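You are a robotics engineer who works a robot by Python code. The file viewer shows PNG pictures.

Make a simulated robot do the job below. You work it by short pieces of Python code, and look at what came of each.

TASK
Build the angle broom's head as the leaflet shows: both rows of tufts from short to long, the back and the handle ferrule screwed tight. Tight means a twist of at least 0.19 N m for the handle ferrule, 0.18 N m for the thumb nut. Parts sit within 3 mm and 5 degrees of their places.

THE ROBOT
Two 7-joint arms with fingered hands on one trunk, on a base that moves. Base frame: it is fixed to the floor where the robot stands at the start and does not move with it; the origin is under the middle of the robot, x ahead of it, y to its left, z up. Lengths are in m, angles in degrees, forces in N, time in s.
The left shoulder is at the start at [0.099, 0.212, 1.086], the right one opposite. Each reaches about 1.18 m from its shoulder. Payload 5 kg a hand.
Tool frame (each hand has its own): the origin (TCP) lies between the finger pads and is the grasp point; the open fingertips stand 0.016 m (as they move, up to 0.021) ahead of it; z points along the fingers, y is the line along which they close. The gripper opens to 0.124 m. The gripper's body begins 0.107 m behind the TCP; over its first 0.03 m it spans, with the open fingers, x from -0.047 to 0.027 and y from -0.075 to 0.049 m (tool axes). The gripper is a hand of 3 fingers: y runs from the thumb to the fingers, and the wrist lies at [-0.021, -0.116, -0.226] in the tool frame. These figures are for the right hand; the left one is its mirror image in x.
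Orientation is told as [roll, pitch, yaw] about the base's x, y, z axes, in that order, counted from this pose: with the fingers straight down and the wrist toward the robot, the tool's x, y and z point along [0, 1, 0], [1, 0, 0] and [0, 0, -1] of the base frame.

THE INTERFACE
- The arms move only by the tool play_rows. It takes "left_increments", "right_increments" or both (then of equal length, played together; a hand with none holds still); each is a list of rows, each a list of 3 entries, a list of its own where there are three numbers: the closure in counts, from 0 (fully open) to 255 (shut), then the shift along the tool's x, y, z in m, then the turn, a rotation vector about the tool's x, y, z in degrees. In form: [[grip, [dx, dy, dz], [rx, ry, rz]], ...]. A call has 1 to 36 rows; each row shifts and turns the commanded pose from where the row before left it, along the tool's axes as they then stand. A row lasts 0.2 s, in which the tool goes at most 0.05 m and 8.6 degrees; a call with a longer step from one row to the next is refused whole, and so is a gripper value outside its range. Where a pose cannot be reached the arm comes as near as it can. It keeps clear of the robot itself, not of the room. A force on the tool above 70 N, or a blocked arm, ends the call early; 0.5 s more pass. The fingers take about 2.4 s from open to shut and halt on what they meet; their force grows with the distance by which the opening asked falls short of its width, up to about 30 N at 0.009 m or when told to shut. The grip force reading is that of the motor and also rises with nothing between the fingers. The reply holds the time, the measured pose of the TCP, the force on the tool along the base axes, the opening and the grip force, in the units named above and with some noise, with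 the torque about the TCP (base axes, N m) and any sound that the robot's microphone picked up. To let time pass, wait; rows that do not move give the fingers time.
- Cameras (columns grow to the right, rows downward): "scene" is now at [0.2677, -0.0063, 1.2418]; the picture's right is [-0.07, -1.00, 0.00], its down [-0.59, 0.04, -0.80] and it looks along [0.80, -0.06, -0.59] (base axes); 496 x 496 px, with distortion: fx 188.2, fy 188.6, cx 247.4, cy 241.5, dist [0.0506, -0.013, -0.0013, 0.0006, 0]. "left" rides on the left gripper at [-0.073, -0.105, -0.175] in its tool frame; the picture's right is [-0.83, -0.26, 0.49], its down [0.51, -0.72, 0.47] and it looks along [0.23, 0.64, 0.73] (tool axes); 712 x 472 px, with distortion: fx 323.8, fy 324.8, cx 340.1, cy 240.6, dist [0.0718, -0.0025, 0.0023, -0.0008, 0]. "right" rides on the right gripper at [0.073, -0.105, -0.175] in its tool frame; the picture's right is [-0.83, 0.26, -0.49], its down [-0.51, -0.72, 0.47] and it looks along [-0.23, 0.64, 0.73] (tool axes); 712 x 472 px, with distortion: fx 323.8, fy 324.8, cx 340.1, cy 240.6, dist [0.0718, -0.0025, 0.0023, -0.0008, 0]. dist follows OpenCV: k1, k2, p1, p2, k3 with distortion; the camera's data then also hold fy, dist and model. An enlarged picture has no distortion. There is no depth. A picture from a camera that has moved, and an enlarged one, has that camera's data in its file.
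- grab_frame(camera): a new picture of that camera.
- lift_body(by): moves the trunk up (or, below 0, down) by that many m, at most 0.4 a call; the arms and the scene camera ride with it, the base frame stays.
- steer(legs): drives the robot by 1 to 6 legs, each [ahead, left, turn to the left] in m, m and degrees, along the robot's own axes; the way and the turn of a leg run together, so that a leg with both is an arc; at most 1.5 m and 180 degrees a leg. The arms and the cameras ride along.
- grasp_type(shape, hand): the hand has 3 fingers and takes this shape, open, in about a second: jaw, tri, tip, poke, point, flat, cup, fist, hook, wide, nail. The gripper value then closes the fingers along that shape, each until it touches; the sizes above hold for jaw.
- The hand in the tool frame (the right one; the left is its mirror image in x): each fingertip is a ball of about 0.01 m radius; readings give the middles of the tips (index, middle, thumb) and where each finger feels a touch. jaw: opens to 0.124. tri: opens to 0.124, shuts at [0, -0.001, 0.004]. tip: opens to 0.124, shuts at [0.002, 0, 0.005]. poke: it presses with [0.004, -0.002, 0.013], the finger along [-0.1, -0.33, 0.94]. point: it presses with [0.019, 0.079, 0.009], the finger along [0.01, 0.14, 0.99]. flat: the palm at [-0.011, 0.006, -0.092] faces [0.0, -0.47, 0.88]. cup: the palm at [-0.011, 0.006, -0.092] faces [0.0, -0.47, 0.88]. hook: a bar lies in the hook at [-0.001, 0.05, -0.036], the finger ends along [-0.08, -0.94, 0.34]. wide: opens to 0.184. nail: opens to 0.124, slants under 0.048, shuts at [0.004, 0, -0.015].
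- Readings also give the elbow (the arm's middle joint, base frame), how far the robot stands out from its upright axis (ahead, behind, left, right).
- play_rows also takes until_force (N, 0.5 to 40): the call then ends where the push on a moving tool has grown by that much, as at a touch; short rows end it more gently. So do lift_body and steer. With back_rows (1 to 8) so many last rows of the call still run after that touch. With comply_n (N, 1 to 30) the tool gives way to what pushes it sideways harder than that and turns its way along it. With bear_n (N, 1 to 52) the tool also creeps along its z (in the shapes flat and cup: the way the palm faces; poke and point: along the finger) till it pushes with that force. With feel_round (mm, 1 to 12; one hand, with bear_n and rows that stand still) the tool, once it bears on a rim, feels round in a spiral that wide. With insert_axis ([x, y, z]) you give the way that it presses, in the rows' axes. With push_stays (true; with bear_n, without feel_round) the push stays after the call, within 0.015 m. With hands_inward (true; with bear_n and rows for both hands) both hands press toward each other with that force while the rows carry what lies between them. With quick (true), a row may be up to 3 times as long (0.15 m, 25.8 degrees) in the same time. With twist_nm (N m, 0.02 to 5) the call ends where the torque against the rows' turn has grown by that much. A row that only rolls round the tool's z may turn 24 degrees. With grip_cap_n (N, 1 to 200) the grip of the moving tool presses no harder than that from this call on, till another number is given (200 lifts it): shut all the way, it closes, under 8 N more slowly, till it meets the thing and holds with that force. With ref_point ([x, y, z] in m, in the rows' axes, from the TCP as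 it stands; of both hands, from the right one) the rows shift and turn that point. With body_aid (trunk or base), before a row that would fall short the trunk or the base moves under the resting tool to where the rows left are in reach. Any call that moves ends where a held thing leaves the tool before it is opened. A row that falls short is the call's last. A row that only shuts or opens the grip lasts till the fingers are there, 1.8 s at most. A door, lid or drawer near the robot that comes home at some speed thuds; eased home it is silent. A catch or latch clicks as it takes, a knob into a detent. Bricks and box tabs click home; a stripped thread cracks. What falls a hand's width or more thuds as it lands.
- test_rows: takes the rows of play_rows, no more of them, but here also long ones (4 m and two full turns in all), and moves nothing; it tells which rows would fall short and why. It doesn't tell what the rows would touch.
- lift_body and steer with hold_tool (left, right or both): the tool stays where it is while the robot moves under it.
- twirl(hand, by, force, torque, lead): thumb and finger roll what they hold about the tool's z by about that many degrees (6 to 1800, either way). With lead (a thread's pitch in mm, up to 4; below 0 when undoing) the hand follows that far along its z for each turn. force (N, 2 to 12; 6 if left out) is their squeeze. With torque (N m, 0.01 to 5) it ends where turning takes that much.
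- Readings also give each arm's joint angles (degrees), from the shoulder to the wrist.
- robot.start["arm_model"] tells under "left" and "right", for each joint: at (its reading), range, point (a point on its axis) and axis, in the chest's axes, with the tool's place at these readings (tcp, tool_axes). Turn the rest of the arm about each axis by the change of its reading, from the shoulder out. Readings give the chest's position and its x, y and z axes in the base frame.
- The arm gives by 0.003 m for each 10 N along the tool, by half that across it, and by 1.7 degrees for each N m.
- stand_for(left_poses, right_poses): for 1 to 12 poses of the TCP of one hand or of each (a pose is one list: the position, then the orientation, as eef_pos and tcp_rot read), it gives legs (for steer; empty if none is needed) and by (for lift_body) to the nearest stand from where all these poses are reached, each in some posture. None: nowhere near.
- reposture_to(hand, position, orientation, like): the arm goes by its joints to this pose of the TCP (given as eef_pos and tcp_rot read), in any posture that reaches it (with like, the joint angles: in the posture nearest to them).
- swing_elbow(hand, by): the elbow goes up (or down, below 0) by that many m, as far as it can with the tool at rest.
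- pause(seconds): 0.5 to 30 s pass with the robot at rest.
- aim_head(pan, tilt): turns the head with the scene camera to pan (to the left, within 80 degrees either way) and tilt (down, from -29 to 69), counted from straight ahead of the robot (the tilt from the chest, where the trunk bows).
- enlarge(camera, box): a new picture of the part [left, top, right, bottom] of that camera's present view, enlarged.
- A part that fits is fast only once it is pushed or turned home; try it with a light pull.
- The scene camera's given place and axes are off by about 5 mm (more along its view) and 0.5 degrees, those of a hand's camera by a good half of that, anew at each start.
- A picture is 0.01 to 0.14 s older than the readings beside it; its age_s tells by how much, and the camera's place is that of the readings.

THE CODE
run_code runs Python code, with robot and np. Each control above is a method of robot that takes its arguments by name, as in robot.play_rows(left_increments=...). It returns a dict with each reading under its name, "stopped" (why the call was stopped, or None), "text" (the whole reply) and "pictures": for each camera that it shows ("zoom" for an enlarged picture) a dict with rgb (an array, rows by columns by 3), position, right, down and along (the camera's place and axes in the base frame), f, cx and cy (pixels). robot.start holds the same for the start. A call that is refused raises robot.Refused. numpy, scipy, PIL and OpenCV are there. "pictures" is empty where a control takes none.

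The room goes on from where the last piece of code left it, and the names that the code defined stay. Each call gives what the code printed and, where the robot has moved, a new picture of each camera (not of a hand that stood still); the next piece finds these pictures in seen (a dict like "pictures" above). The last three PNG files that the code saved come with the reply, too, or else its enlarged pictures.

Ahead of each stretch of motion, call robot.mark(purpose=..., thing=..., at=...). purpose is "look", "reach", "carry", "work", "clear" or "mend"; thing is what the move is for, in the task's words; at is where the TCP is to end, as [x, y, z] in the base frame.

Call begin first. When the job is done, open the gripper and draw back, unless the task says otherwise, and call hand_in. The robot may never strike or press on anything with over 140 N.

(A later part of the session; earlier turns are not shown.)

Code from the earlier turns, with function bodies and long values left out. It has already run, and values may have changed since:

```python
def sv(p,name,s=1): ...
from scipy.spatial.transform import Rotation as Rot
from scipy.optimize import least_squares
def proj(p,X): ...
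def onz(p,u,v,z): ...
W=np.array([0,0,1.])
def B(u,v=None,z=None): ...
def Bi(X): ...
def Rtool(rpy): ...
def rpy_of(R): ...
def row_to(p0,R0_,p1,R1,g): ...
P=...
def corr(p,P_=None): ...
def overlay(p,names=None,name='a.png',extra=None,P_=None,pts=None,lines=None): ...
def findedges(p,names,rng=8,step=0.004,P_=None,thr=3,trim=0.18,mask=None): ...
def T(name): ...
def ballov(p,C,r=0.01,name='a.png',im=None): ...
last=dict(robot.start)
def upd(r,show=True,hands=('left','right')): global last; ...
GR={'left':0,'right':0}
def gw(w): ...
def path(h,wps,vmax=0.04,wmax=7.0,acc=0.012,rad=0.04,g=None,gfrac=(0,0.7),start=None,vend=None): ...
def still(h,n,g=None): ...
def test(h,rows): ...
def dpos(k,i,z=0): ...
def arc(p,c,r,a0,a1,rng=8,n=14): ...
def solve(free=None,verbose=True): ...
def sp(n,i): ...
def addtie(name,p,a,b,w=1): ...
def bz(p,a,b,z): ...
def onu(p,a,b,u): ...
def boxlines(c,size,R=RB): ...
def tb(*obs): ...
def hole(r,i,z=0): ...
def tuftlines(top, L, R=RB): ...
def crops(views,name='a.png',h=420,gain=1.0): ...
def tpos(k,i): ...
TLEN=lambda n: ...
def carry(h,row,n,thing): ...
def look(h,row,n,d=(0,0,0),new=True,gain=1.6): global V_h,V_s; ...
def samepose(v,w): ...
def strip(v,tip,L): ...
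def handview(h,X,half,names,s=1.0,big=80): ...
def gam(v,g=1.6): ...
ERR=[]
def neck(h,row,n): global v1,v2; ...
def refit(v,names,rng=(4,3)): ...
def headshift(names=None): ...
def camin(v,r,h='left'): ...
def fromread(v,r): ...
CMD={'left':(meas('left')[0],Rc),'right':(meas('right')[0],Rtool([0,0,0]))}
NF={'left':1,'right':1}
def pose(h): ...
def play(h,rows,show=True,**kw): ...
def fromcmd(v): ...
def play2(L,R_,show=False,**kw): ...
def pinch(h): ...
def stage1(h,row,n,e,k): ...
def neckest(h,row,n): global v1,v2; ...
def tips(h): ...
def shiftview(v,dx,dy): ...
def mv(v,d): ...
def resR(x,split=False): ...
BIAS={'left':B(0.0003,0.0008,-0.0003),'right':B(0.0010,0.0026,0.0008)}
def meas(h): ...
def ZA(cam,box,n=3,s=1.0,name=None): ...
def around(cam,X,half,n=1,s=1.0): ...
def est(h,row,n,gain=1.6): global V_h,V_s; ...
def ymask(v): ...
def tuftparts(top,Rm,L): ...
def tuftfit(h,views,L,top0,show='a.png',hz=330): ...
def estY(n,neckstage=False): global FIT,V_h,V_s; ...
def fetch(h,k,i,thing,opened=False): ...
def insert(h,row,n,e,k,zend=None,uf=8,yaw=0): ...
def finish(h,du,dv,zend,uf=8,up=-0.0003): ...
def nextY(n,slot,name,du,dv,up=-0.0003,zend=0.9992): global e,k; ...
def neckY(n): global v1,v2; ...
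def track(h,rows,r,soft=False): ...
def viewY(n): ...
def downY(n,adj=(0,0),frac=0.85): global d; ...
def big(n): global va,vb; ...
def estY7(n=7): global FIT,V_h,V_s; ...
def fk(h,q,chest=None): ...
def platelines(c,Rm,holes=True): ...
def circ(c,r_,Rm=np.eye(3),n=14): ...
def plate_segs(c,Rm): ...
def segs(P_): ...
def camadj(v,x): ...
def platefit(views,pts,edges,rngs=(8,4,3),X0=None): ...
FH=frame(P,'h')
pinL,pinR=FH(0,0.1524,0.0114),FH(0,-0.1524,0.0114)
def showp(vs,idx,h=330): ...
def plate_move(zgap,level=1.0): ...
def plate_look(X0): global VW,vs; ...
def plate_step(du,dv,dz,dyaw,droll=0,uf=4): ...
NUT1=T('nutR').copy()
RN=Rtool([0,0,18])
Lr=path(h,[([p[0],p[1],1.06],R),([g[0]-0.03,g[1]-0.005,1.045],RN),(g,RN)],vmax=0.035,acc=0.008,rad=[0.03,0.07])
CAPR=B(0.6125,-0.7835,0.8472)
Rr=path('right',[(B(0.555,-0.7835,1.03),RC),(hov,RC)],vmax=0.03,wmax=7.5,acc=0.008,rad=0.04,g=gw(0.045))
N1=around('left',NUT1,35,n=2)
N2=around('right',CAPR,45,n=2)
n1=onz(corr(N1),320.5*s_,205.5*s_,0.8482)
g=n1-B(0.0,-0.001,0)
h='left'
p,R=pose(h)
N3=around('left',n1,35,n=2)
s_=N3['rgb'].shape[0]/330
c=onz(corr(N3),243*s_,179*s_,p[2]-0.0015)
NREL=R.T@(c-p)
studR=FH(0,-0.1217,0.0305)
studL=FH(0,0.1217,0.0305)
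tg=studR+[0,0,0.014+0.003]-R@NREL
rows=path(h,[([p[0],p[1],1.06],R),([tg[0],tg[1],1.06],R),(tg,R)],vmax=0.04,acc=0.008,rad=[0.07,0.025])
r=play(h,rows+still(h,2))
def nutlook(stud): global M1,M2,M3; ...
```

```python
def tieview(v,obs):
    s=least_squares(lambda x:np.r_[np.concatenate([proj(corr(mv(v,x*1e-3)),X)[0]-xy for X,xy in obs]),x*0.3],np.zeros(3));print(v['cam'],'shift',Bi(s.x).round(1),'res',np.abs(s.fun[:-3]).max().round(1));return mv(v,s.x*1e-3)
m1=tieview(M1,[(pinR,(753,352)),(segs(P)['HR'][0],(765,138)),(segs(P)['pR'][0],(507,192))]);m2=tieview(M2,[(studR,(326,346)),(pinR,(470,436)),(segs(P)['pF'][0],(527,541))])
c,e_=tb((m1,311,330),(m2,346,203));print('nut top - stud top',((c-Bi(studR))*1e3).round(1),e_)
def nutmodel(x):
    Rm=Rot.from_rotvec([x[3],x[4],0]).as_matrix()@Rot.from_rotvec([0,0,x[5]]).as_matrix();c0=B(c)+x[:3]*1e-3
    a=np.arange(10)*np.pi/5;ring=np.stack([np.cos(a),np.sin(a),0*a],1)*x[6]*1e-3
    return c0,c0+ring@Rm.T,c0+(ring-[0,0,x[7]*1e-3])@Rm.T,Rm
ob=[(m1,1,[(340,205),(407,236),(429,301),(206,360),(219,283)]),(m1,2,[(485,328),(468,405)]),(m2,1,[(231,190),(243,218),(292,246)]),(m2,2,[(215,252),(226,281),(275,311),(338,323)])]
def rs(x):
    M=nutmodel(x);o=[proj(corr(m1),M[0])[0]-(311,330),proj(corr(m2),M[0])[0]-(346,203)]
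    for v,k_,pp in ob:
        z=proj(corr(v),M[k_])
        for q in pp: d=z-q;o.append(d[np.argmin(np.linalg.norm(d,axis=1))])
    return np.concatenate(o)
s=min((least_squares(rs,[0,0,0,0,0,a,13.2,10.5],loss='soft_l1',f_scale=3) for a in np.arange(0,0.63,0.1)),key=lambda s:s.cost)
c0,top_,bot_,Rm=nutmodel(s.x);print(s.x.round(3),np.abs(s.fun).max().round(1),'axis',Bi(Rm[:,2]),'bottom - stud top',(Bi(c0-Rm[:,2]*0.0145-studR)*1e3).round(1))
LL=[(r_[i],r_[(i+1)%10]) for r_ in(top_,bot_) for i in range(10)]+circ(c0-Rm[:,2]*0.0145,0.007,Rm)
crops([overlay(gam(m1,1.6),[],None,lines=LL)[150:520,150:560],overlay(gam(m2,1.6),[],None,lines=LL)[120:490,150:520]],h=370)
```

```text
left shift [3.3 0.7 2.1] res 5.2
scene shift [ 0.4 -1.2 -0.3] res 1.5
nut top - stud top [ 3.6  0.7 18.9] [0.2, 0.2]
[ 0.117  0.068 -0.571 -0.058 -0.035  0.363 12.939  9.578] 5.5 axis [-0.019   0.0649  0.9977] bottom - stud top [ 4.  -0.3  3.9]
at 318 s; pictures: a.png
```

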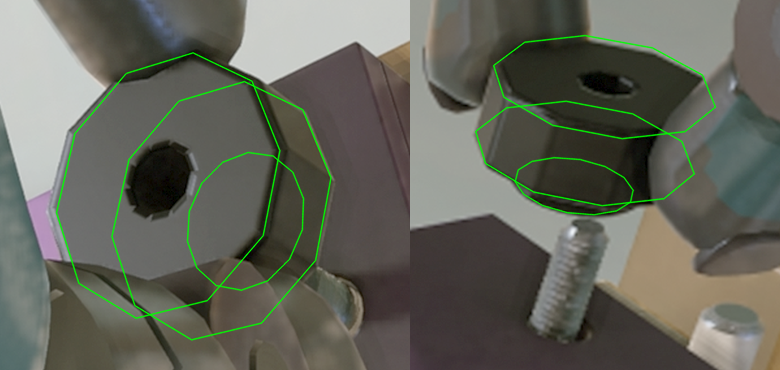

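```python
h='left';p,R=pose(h);bot=c0-Rm[:,2]*0.0145
Q=Rot.from_rotvec(np.cross(Rm[:,2],W)*0.7).as_matrix()
sh=B(3.3,0.7,2.1)*1e-3   # true minus tracked
CMD[h]=(p+sh*[1,1,0.6],R);NF[h]=6;BIAS[h]=B(0.0010,0.0015,0.0);p,R=pose(h)
tg=studR+[0,0,0.0015]+Q@(p-bot)
r=play(h,path(h,[(tg,Q@R)],vmax=0.003,acc=0.002,wmax=1.5)+still(h,2),show=False,until_force=3);print(ERR[-1],r['stopped'],rpy_of(pose(h)[1]))
NREL=R.T@(c0-p)
def nutlook(stud,gain=1.7):
    global M1,M2
    p,R=pose('left');c=p+R@NREL;pin=pinR if Bi(stud)[1]<-0.33 else pinL
    M1=around('left',c+B(0,-0.012,-0.01),45,n=2,s=1.3);M2=around('scene',stud+[0,0,0.002],13,n=3,s=1.3)
    LL=circ(c,0.0032);SS=circ(stud-[0,0,0.0138],0.004)+circ(pin,0.003)+[(stud-[0,0,0.014],stud+[0,0,0.02])]
    a=overlay(gam(M1,gain),['HR','HB','pR','pB'],None,lines=LL+SS);b=overlay(gam(M2,gain),['pF'],None,lines=LL+SS)
    sv(np.hstack([b[100:560,120:560],a[80:540,150:900]]),'a.png')
nutlook(studR)
```

```text
(318.9, 'l', (-2.0, -0.5, -0.8)) None [ 2.639   0.6226 18.0143]
at 319 s; pictures: scene, left, a.png
```

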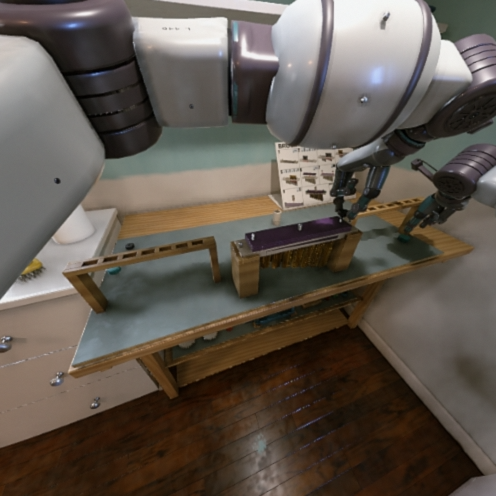

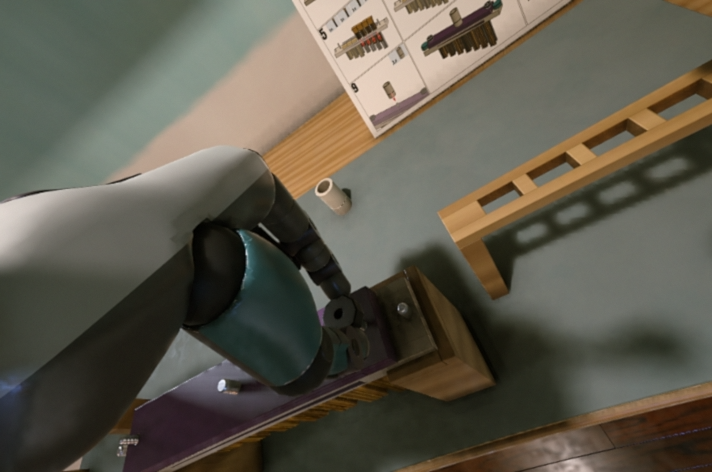

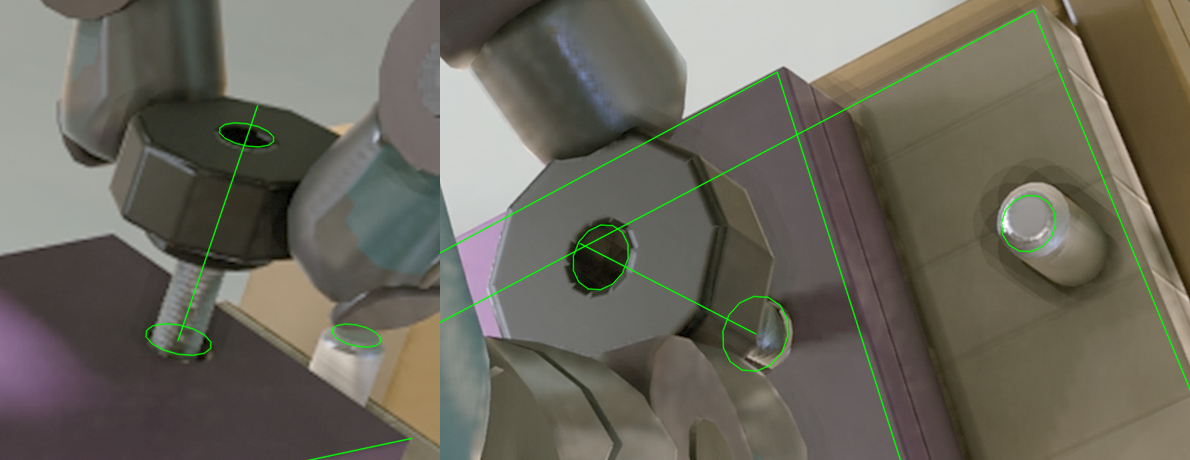

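```python
h='left';p,R=pose(h);p_h=p.copy();a=p+B(0.0006,-0.0005,-0.0002)
r=play(h,[row_to(p,R,a,R,255)]+still(h,1)+path(h,[(a-[0,0,0.007],R)],vmax=0.0012,acc=0.001,start=(a,R))+still(h,2),show=False,until_force=3)
print(ERR[-1],r['stopped'],Bi(r['left_wrist_force']).round(1),Bi(r['left_moment']).round(2),'went',Bi(pose(h)[0]-p_h),[l for l in r['text'].split('\n') if 'sound' in l or 'heard' in l])
nutlook(studR)
```

```text
(321.3, 'l', (-1.3, -0.7, -0.7)) None [-1.   0.7  0.8] [0.01 0.01 0.04] went [ 0.0006 -0.0005 -0.0072] []
at 321 s; pictures: scene, left, a.png
```

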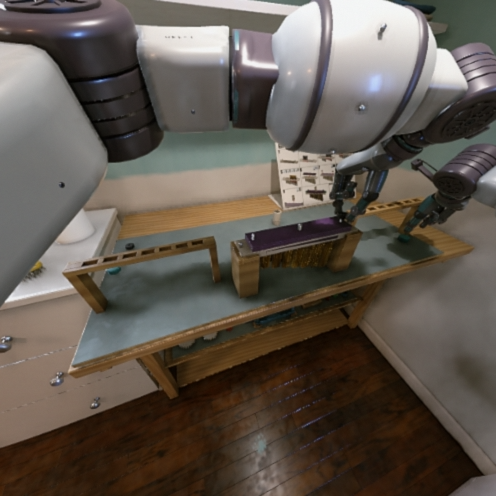

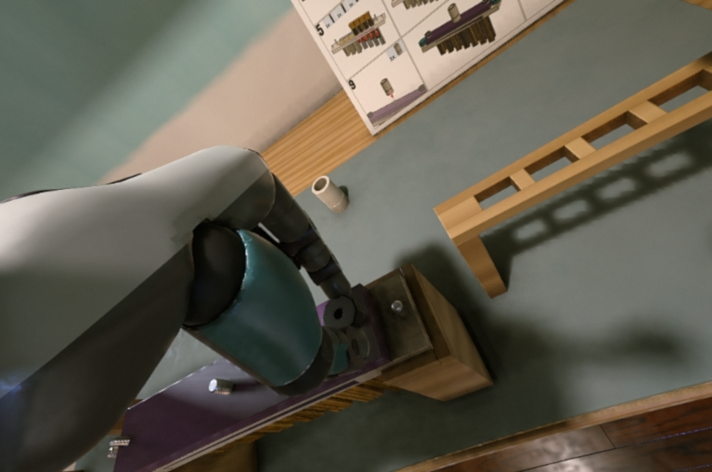

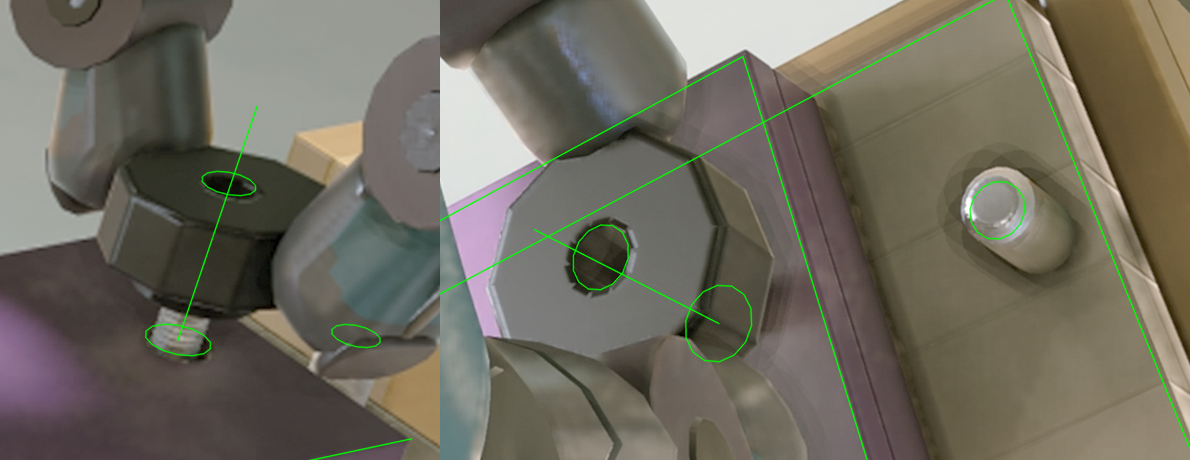

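```python
p,R=pose(h)
r=play(h,path(h,[(p-[0,0,0.008],R)],vmax=0.0012,acc=0.001)+still(h,2),show=False,until_force=2.5)
print(ERR[-1],r['stopped'],Bi(r['left_wrist_force']).round(1),Bi(r['left_moment']).round(2),'went',Bi(pose(h)[0]-p_h));print(r['text'].split('\n')[-2:])
def nutz(stud,name='a.png'):
    global M2
    M2=around('scene',stud-[0,0,0.003],11,n=3,s=1.0);im=gam(M2,1.7)
    LL=[]
    for z in range(0,26,5): LL+=[(stud+B(0,0,-0.0138+z*1e-3),stud+B(0.001,0.001,-0.0138+z*1e-3))]
    sv(overlay(im,[],None,lines=LL+[(stud-[0,0,0.0138],stud+[0,0,0.012])])[60:440,40:460],name)
nutz(studR)
```

```text
(323.2, 'l', (-1.6, 0.1, 0.0)) stopped in row 7 (left hand): the force on the tool changed by as much as was asked; the commanded pose now lies on the row's line, as far along as the tool got [ 1.7 -0.7  0.5] [-0.03 -0.02  0.  ] went [ 0.0006 -0.0005 -0.0117]
['head pan, tilt: [-4.0, 36.4]', "stopped in row 7 (left hand): the force on the tool changed by as much as was asked; the commanded pose now lies on the row's line, as far along as the tool got"]
at 323 s; pictures: scene, left, a.png
```

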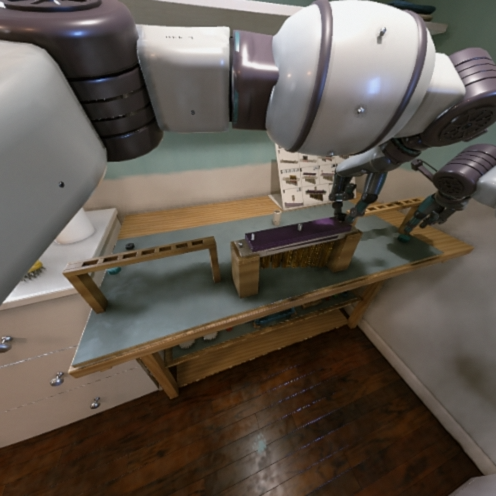

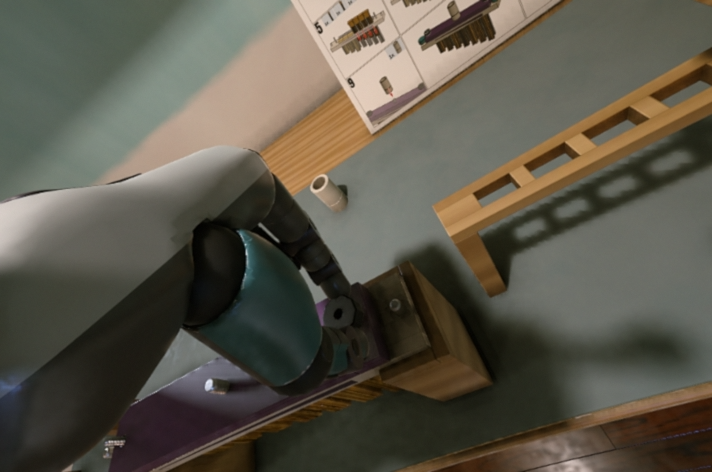

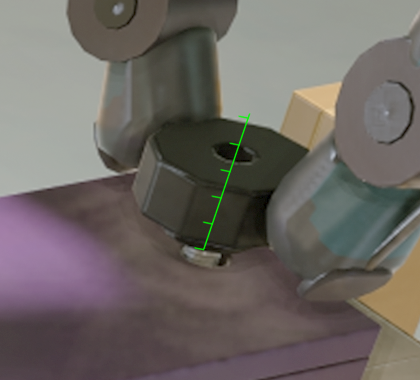

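```python
robot.mark(purpose='work',thing='thumb nut',at=list(pose('left')[0]-[0,0,0.004]))
z0=meas('left')[0][2]
r=robot.twirl(hand='left',by=360,force=6,torque=0.25,lead=1.0);upd(r,True,('left',));print(meas('left')[0][2]-z0)
nutz(studR)
```

```text
t 345.6 stopped: None
  >> fingers rolled: 358.0
  >> strokes: 11
  left uvz [ 0.5934 -0.4499  1.0082] rot [2.5, 0.8, 18.1] F [ 0.7 -1.  -0.3] M [-0.024  0.027 -0.02 ] w 0.0304 gf 0.1
    tips [[-0.003, 0.023, 0.0047], [0.0133, -0.003, -0.0617], [0.0024, -0.0271, 0.0026]] elb [ 0.561 -0.008  1.256] q [146.4, -4.7, -93.9, 86.5, 76.8, -99.0, 105.6] {}
-0.0007999999999999119
at 346 s; pictures: scene, left, a.png
```

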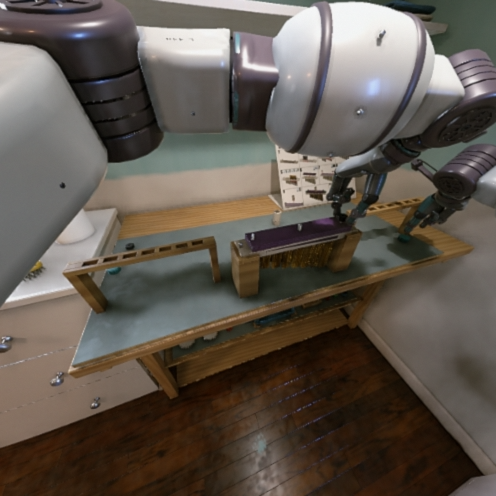

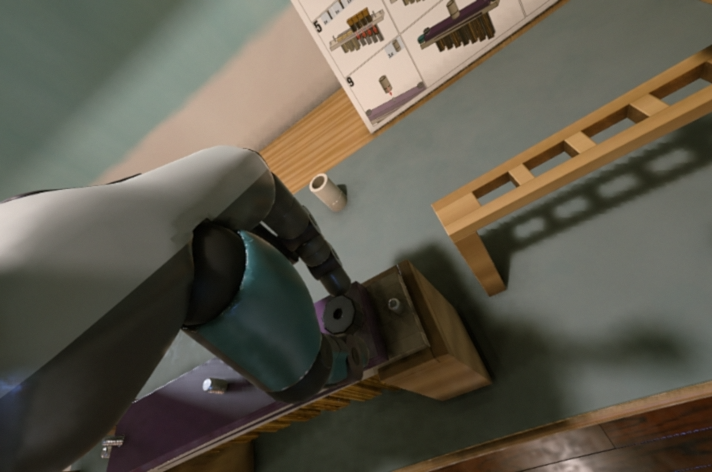

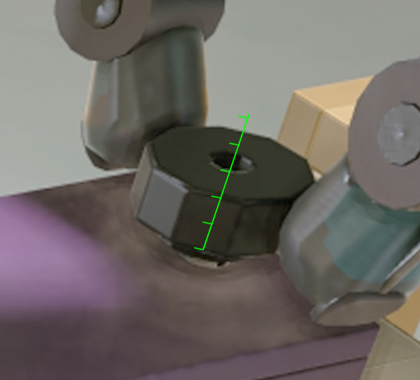

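```python
r=robot.twirl(hand='left',by=960,force=6,torque=0.25,lead=1.5);upd(r,True,('left',));print(meas('left')[0][2]-z0)
nutz(studR)
```

```text
t 426.8 stopped: it turns too hard, or the strokes slip, at about 0.07 N m
  >> fingers rolled: 929.0
  >> strokes: 25
  >> stopped: it turns too hard, or the strokes slip, at about 0.07 N m
  left uvz [ 0.5841 -0.438   1.0139] rot [-2.4, 0.2, -133.4] F [ 0.4  0.1 -0.3] M [0.015 0.017 0.02 ] w 0.0277 gf 0.1
    tips [[-0.0016, 0.0226, 0.0055], [0.0131, -0.0041, -0.0565], [-0.0004, -0.0248, 0.0043]] elb [ 0.593 -0.005  1.074] q [122.5, -3.8, -63.0, 65.1, 109.6, -97.8, -58.1] {'left_mean force': [-0.37, 0.76, 0.02]}
0.0049000000000001265
at 427 s; pictures: scene, left, a.png
```

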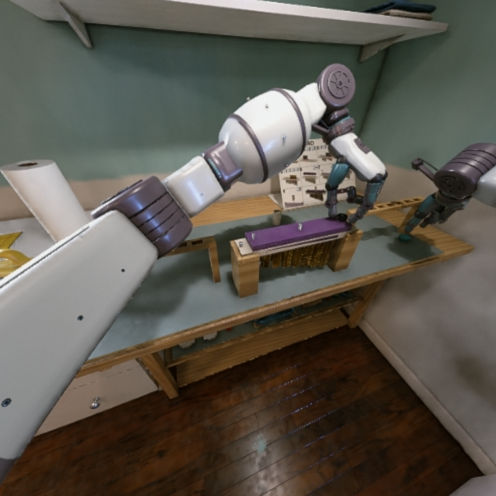

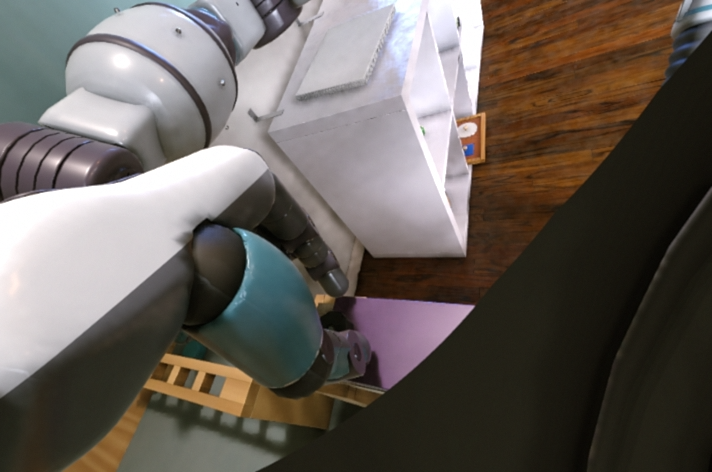

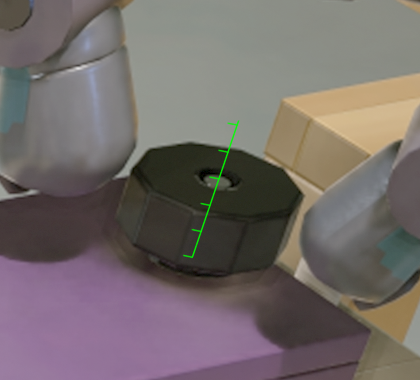

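```python
h='left';CMD[h]=meas(h);NF[h]=2;GR[h]=gw(0.0277)
p,R=pose(h);NT=studR.copy()
robot.mark(purpose='mend',thing='thumb nut',at=[NT[0],NT[1],1.005])
R1=Rtool([0,0,-133.4]);a=np.array([NT[0],NT[1],1.032])
rows=path(h,[(p+[0,0,0.016],R),(a,R1)],vmax=0.012,acc=0.006,rad=0.005,g=gw(0.040))
tot=-(133.4+40);w=np.array([.4,.75,1,1,1,1,1,1,1,1,.75,.4]);rows+=[[gw(0.040),[0,0,0],[0,0,float(x)]] for x in w/w.sum()*tot]
print(test(h,rows))
r=play(h,rows+still(h,2,gw(0.040)));print(ERR[-1])
N1=around('left',NT,60,n=2);N2=around('scene',NT,20,n=2)
LL=circ(NT,0.0032)+circ(NT,0.013)+circ(pinR,0.003)
crops([overlay(gam(N1,1.6),['HR','HB','HF','pR','pB','pF'],None,lines=LL),overlay(gam(N2,1.6),['HF','pF','pR'],None,lines=LL)],h=400)
```

```text
every row is in reach
left fingertips at the last pose, as now bent (base frame): [[0.707, -0.266, 1.027], [0.677, -0.272, 1.089], [0.669, -0.296, 1.028]]
t 431.0 stopped: None
  >> left joints allow a turn about the tool's z of: [220.0, -50.0]
  left uvz [ 0.5922 -0.4478  1.0322] rot [0.1, 0.3, 39.9] F [ 0.7 -0.3  0.6] M [-0.041  0.001 -0.02 ] w 0.0385 gf 0.1
    tips [[-0.0009, 0.0304, 0.0053], [0.0131, -0.0041, -0.0565], [0.0006, -0.0295, 0.0031]] elb [ 0.538 -0.038  1.272] q [149.1, -8.9, -94.6, 79.4, 83.8, -107.9, 122.6] {'left_mean force': [0.09, 0.1, -0.03], "left joints allow a turn about the tool's z of": [220.0, -50.0]}
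(431.0, 'l', (-0.6, 0.4, 0.2))
at 431 s; pictures: scene, left, a.png
```

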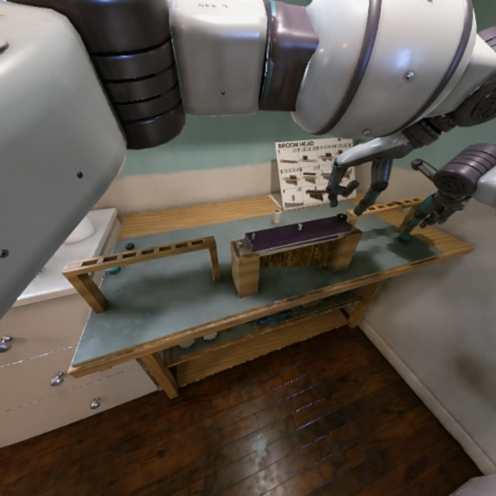

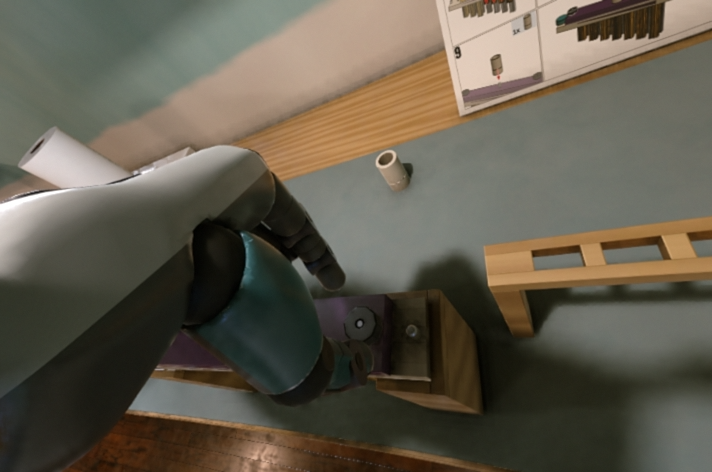

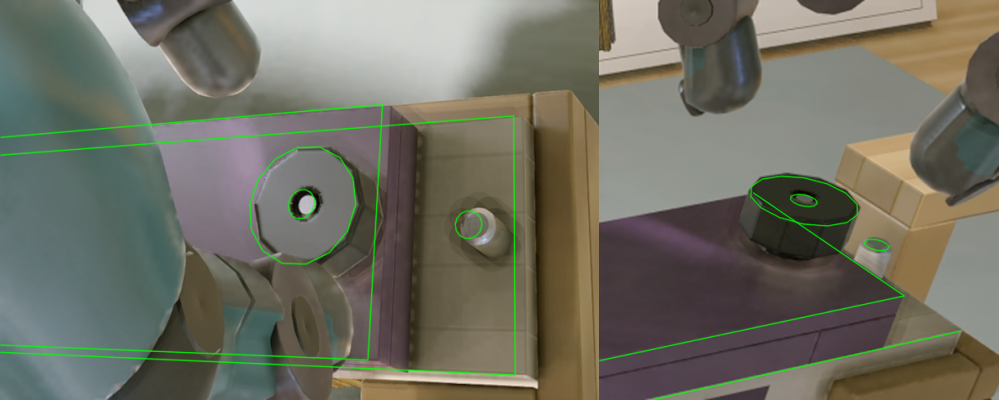

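```python
h='left';p,R=pose(h);s_=N1['rgb'].shape[0]/400
c=onz(corr(N1),306*s_,204*s_,1.0035);print(Bi(c-NT))
g=c-R@np.array([-0.0005,-0.0005,0]);g[2]=1.0045
r=play(h,path(h,[(g,R)],vmax=0.008,acc=0.004),show=False);print(ERR[-1],Bi(r['left_wrist_force']))
robot.mark(purpose='work',thing='thumb nut',at=list(g))
r=play(h,still(h,3,255),grip_cap_n=28)
def turn(h,deg,step,tw,g=255,show=True):
    n=int(np.ceil(abs(deg)/step));rows=[[g,[0,0,0],[0,0,deg/n]] for i in range(n)]
    y0=last[h+'_tcp_rot'][2];r=play(h,rows+still(h,2,g),show=False,twist_nm=tw)
    print('turned',round(y0-r[h+'_tcp_rot'][2],1),(r['stopped'] or 'no stop')[:110],'| M',r[h+'_moment'],'F',r[h+'_wrist_force'],'gf',r[h+'_finger_force'],'tips',r[h+'_fingertips'][::2],'touch',r.get(h+'_touch'),'elb',Bi(r[h+'_elbow']).round(2),[l for l in r['text'].split('\n') if l.startswith(('sound','heard'))])
    return r
O1=around('left',g,30,n=1)
r=turn(h,60,3,0.27)
O2=around('left',g,30,n=1);crops([gam(O1,1.6),gam(O2,1.6)],h=300)
```

```text
[-0.0002 -0.0014  0.0003]
(432.5, 'l', (-0.4, -0.2, 0.1)) [ 0.1345 -0.6572  2.    ]
t 434.6 stopped: None
  >> left joints allow a turn about the tool's z of: [230.0, -50.0]
  left uvz [ 0.5924 -0.4496  1.0038] rot [0.0, 0.1, 40.0] F [-2.3 -4.4 -0.3] M [-0.046  0.137 -0.04 ] w 0.0196 gf 28.3
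    tips [[-0.0134, 0.0136, 0.005], [0.0137, -0.0036, -0.0679], [0.0009, -0.0202, 0.003]] elb [ 0.542 -0.042  1.255] q [147.1, -9.1, -95.6, 80.5, 82.3, -107.1, 124.2] {'left_mean force': [0.86, 1.25, 2.34], 'left_touch': [[-0.008, 0.0113, 0.0048], None, [-0.0008, -0.0124, 0.0036]], "left joints allow a turn about the tool's z of": [230.0, -50.0]}
turned 36.1 stopped in row 14 (left hand): the held thing left the tool; the commanded pose is now the measured one | M [-0.04, 0.06, 0.03] F [-7.9, -6.6, 1.6] gf 28.1 tips [[-0.0064, -0.006, 0.0], [0.0052, -0.0089, 0.0024]] touch None elb [0.58 0.02 1.24] []
at 439 s; pictures: scene, left, a.png
```

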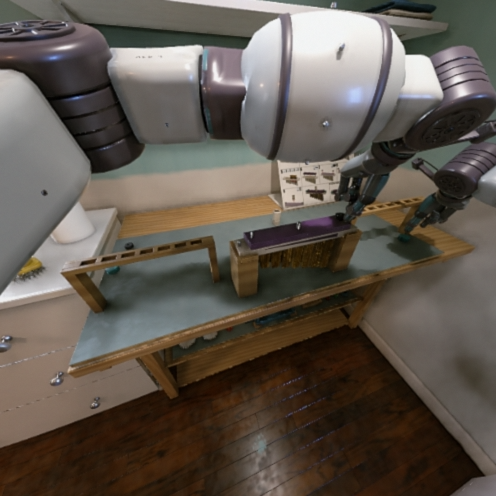

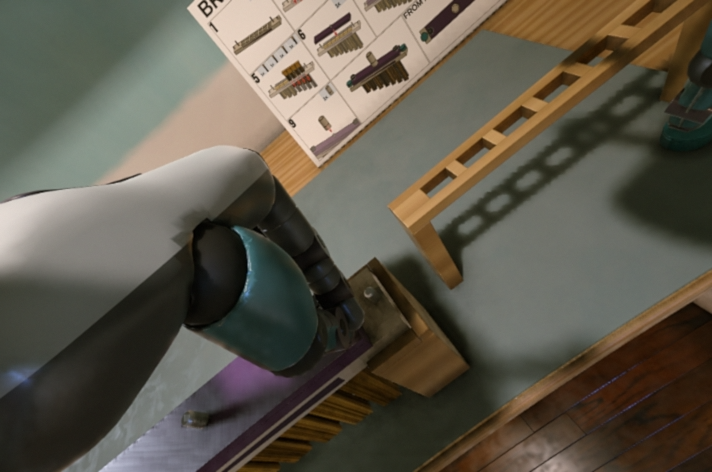

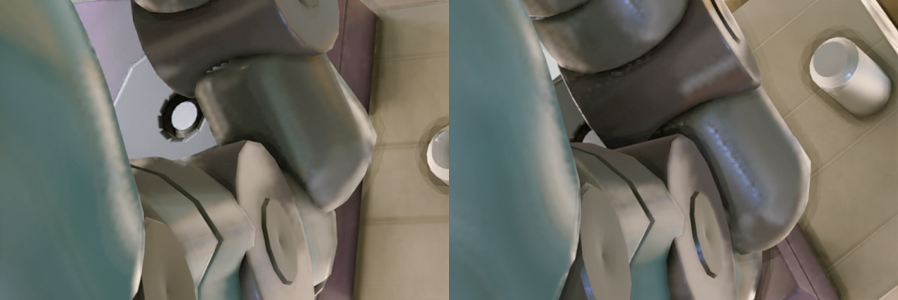

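```python
h='left'
robot.mark(purpose='mend',thing='thumb nut',at=[NT[0],NT[1],1.03])
CMD[h]=(g.copy(),Rtool([0,0,last['left_tcp_rot'][2]]));p,R=meas(h);CMD[h]=(p,R);NF[h]=2
r=play(h,still(h,1,gw(0.045)),show=False);print(ERR[-1],r['left_fingertips'],r['left_wrist_force'])
p,R=pose(h);R45=Rtool([0,0,40]);a=np.array([g[0],g[1],1.030])
r=play(h,path(h,[(p+[0,0,0.018],R),(a,R45)],vmax=0.012,acc=0.006,rad=0.006),show=False)
upd(robot.grasp_type(shape='tri',hand='left'),False);GR[h]=0;print(last['left_fingertips'])
r=play(h,still(h,1,gw(0.042)));print(ERR[-1])
N1=around('left',NT,60,n=2);N2=around('scene',NT+[0,0,0.01],22,n=2)
crops([overlay(gam(N1,1.6),['HR','HB','HF','pR','pB','pF'],None,lines=LL),overlay(gam(N2,1.6),['HF','pF','pR'],None,lines=LL)],h=400)
```

```text
(441.0, 'l', (-1.2, -0.9, -0.6)) [[-0.0007, 0.032, 0.0048], [0.0126, -0.0039, -0.0568], [0.0, -0.0341, 0.0042]] [0.3, -0.3, 0.3]
[[-0.0112, 0.0705, 0.0039], [0.0125, 0.0621, 0.0047], [-0.0003, -0.0709, 0.0035]]
t 446.5 stopped: None
  >> left joints allow a turn about the tool's z of: [220.0, -50.0]
  left uvz [ 0.5965 -0.4466  1.029 ] rot [0.2, -0.1, 39.9] F [ 0.2 -0.1  0.1] M [ 0.032  0.043 -0.01 ] w 0.0429 gf 0.0
    tips [[-0.0117, 0.0296, 0.0049], [0.0126, 0.0304, 0.0051], [0.001, -0.0312, 0.0031]] elb [ 0.544 -0.039  1.249] q [146.7, -8.7, -92.0, 79.3, 80.2, -110.7, 121.8] {'left_mean force': [-0.01, 0.18, -0.04], "left joints allow a turn about the tool's z of": [220.0, -50.0]}
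(446.5, 'l', (2.5, 1.6, -0.7))
at 447 s; pictures: scene, left, a.png
```

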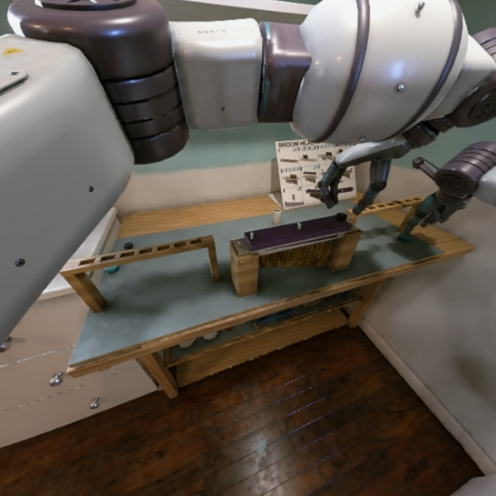

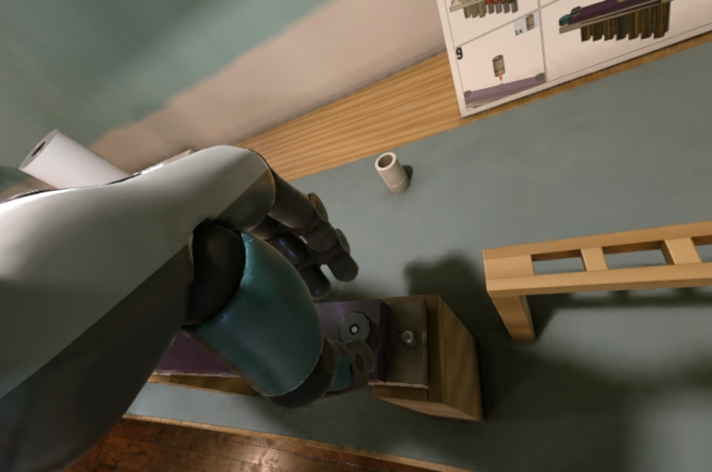

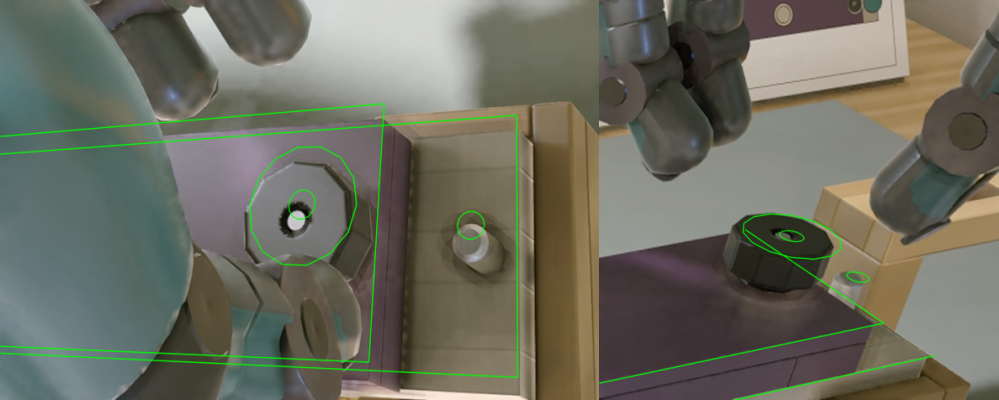

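```python
print(last['robot x, y, heading'],last['chest position'])
def shiftfit(v,names,rng=8):
    E=findedges(v,names,rng);S=segs(P)
    Xs=np.array([S[e[0]][0]+(S[e[0]][1]-S[e[0]][0])*e[1] for e in E]);xy=np.array([e[2] for e in E]);nn=np.array([e[3] for e in E])
    s=least_squares(lambda x:np.r_[((proj(corr(v),Xs+B(x[0],x[1],0)*1e-3)-xy)*nn).sum(1),x*0.1],[0,0],loss='cauchy');return s.x.round(1),len(E)
va=around('scene',FH(0,0.2,-0.03),41,n=2,s=2);vb=around('scene',FH(0,-0.2,-0.03),41,n=2,s=2)
print('dark rack',shiftfit(va,['dF','dR','dlegRf']),'head L',shiftfit(va,['HF','HL']),'yellow rack',shiftfit(vb,['yF','yL','yB']),'head R',shiftfit(vb,['HF','HR']))
crops([overlay(gam(v,1.3),['dF','dR','dlegRf','HF','HL','HR','yF','yL','yB'],None)[250:750,200:800] for v in(va,vb)],h=400)
```

```text
[-0.0005, -0.0005, 0.0] [0.0825, -0.0006, 1.0984]
dark rack (array([ 0.2, -0. ]), 7) head L (array([0.2, 1.2]), 6) yellow rack (array([0.1, 2.3]), 34) head R (array([0.4, 1.4]), 20)
at 447 s; pictures: a.png
```

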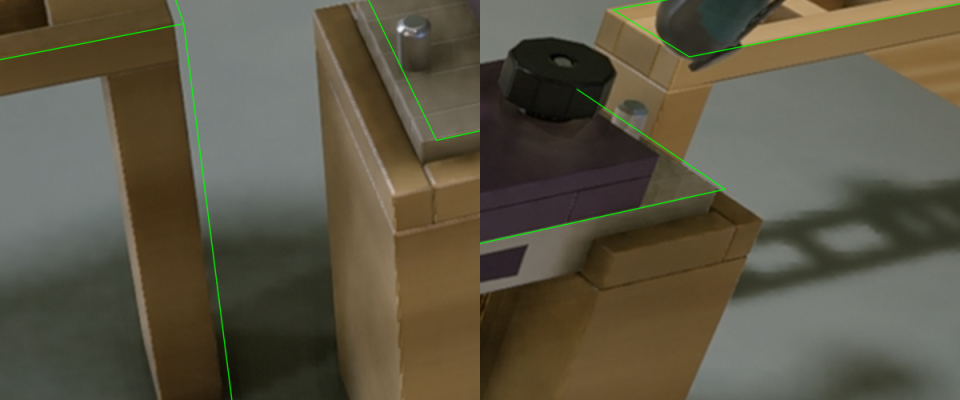

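```python
import inspect
print(Bi(studR),Bi(studL),Bi(pinR),Bi(pinL),NREL)
N1=around('left',studR,50,n=3,s=1.3)
N2=around('scene',studR,16,n=3,s=1.3)
p,R=pose('left')
LL=circ(studR+[0,0,0.0005],0.013)+circ(studR,0.003)+circ(pinR,0.004)
a=overlay(gam(N1,1.7),['HR','HB','pR','pB','pF','HF'],None,lines=LL);b=overlay(gam(N2,1.7),['pF','HF','HR'],None,lines=LL)
print(a.shape,b.shape)
sv(a,'a.png');sv(b,'b.png')
```

```text
[ 0.5938 -0.4467  1.0032] [ 0.5937 -0.2033  1.0032] [ 0.5938 -0.4774  0.9841] [ 0.5937 -0.1726  0.9841] [ 0.0003 -0.0015  0.0016]
(618, 926, 3) (645, 645, 3)
at 447 s; pictures: a.png, b.png
```

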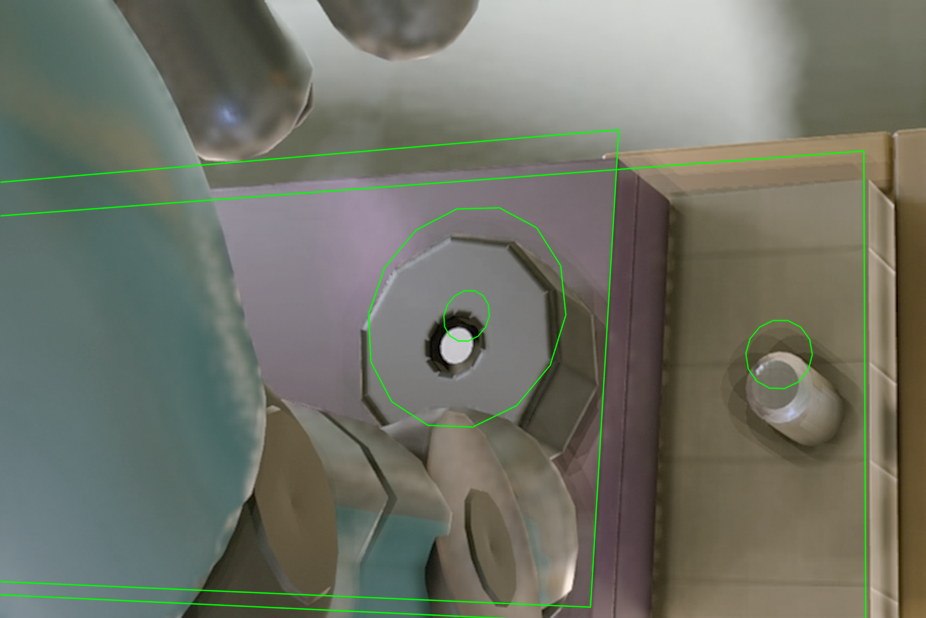

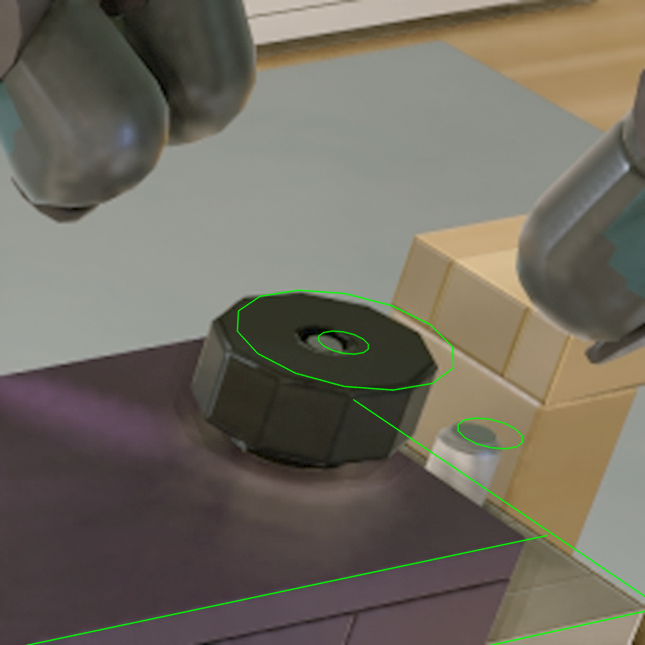

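```python
p,R=pose('left')
X=onz(corr(N1),458,340,1.0037);print(Bi(X),'rel tool',R.T@(X-p), 'pin',bz(N1,779,384,0.9841))
print(last['left_fingertips'],last['left_grip_width'])
print(robot.start.keys())
```

```text
[ 0.5907 -0.4463  1.0037] rel tool [ 0.0022 -0.0037  0.026 ] pin [ 0.5903 -0.4776  0.9841]
[[-0.0117, 0.0296, 0.0049], [0.0126, 0.0304, 0.0051], [0.001, -0.0312, 0.0031]] 0.0429
dict_keys(['stopped', 'text', 't', 'left_eef_pos', 'left_tcp_rot', 'left_wrist_force', 'left_moment', 'left_grip_width', 'left_finger_force', 'left_shape', 'left_fingertips', 'left_joint angles', 'left_elbow', 'right_eef_pos', 'right_tcp_rot', 'right_wrist_force', 'right_moment', 'right_grip_width', 'right_finger_force', 'right_shape', 'right_fingertips', 'right_joint angles', 'right_elbow', 'trunk travel left (down, up)', 'robot x, y, heading', 'stands out', 'chest position', 'chest axes', 'head pan, tilt', 'pictures', 'arm_model'])
at 447 s; pictures: none, as the robot has not moved
```

```python
p,R=pose('left')
NX=X.copy()
tgt=NX-R@np.array([0.0005,0.001,0]);tgt[2]=1.0052
robot.mark(purpose='reach',thing='right thumb nut',at=[float(x) for x in tgt])
rows=path('left',[(tgt+[0,0,0.012],R),(tgt,R)],vmax=0.008,acc=0.004,rad=0.006,g=gw(0.036))
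print(len(rows),test('left',rows))
r=play('left',rows+still('left',2,gw(0.036)),until_force=4)
```

```text
6 every row is in reach
left fingertips at the last pose, as now bent (base frame): [[0.719, -0.268, 1.0], [0.703, -0.25, 1.0], [0.664, -0.298, 1.001]]
t 448.4 stopped: None
  >> left joints allow a turn about the tool's z of: [240.0, -60.0]
  left uvz [ 0.5937 -0.448   1.0054] rot [0.2, -0.1, 39.9] F [0.6 1.1 1.1] M [-0.01  -0.039 -0.03 ] w 0.0372 gf 0.1
    tips [[-0.0114, 0.0276, 0.0048], [0.0116, 0.0281, 0.0052], [0.0, -0.0291, 0.0027]] elb [ 0.552 -0.039  1.234] q [145.0, -8.7, -92.7, 80.8, 79.2, -110.3, 123.7] {'left_mean force': [0.31, 0.2, 0.27], 'left_touch': [None, [0.0179, 0.0249, 0.0162], None], "left joints allow a turn about the tool's z of": [240.0, -60.0]}
at 448 s; pictures: scene, left
```

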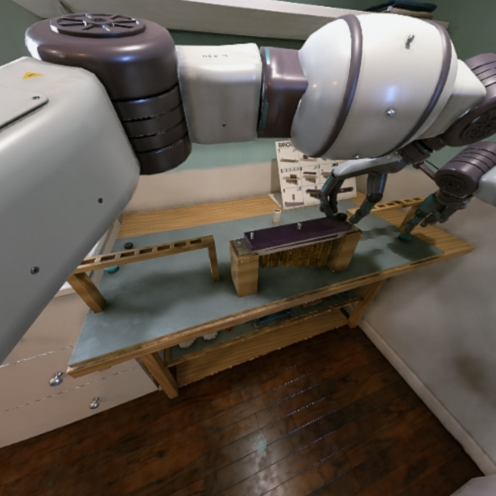

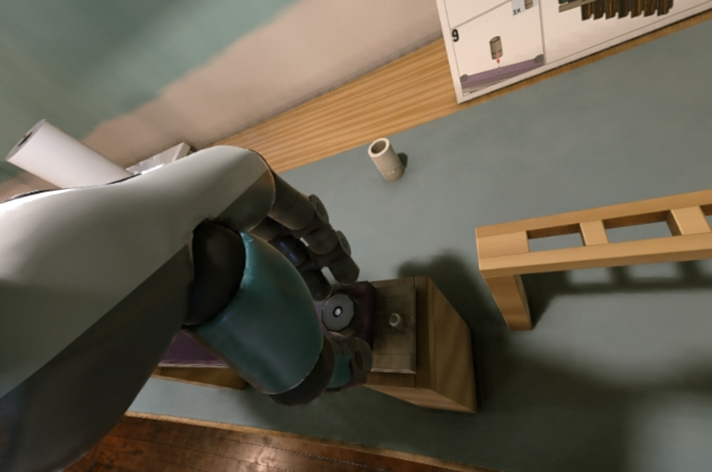

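```python
robot.mark(purpose='work',thing='right thumb nut',at=[float(x) for x in tgt])
r=play('left',[[gw(0.036),[0,0,-0.0008],[0,0,0]]]+still('left',1,255)+still('left',4,255),grip_cap_n=18)
N1=around('left',studR,50,n=1,s=1.3)
N2=around('scene',studR,20,n=2,s=1.3)
crops([gam(N1,1.6),gam(N2,1.6)],'a.png',h=480)
```

```text
t 450.6 stopped: None
  >> left joints allow a turn about the tool's z of: [240.0, -60.0]
  left uvz [ 0.5932 -0.4449  1.0059] rot [0.3, -0.2, 39.9] F [0.9 0.1 0.7] M [ 0.041 -0.042 -0.03 ] w 0.0185 gf 12.6
    tips [[-0.0121, 0.0177, 0.0051], [0.0115, 0.0179, 0.0054], [-0.0008, -0.0207, 0.0031]] elb [ 0.549 -0.039  1.239] q [145.0, -8.7, -92.6, 80.8, 79.2, -110.3, 123.6] {'left_mean force': [0.62, 0.46, 0.15], 'left_touch': [[-0.0075, 0.0109, 0.0047], [0.0091, 0.011, 0.0042], [0.0005, -0.013, 0.0034]], "left joints allow a turn about the tool's z of": [240.0, -60.0]}
at 451 s; pictures: scene, left, a.png
```

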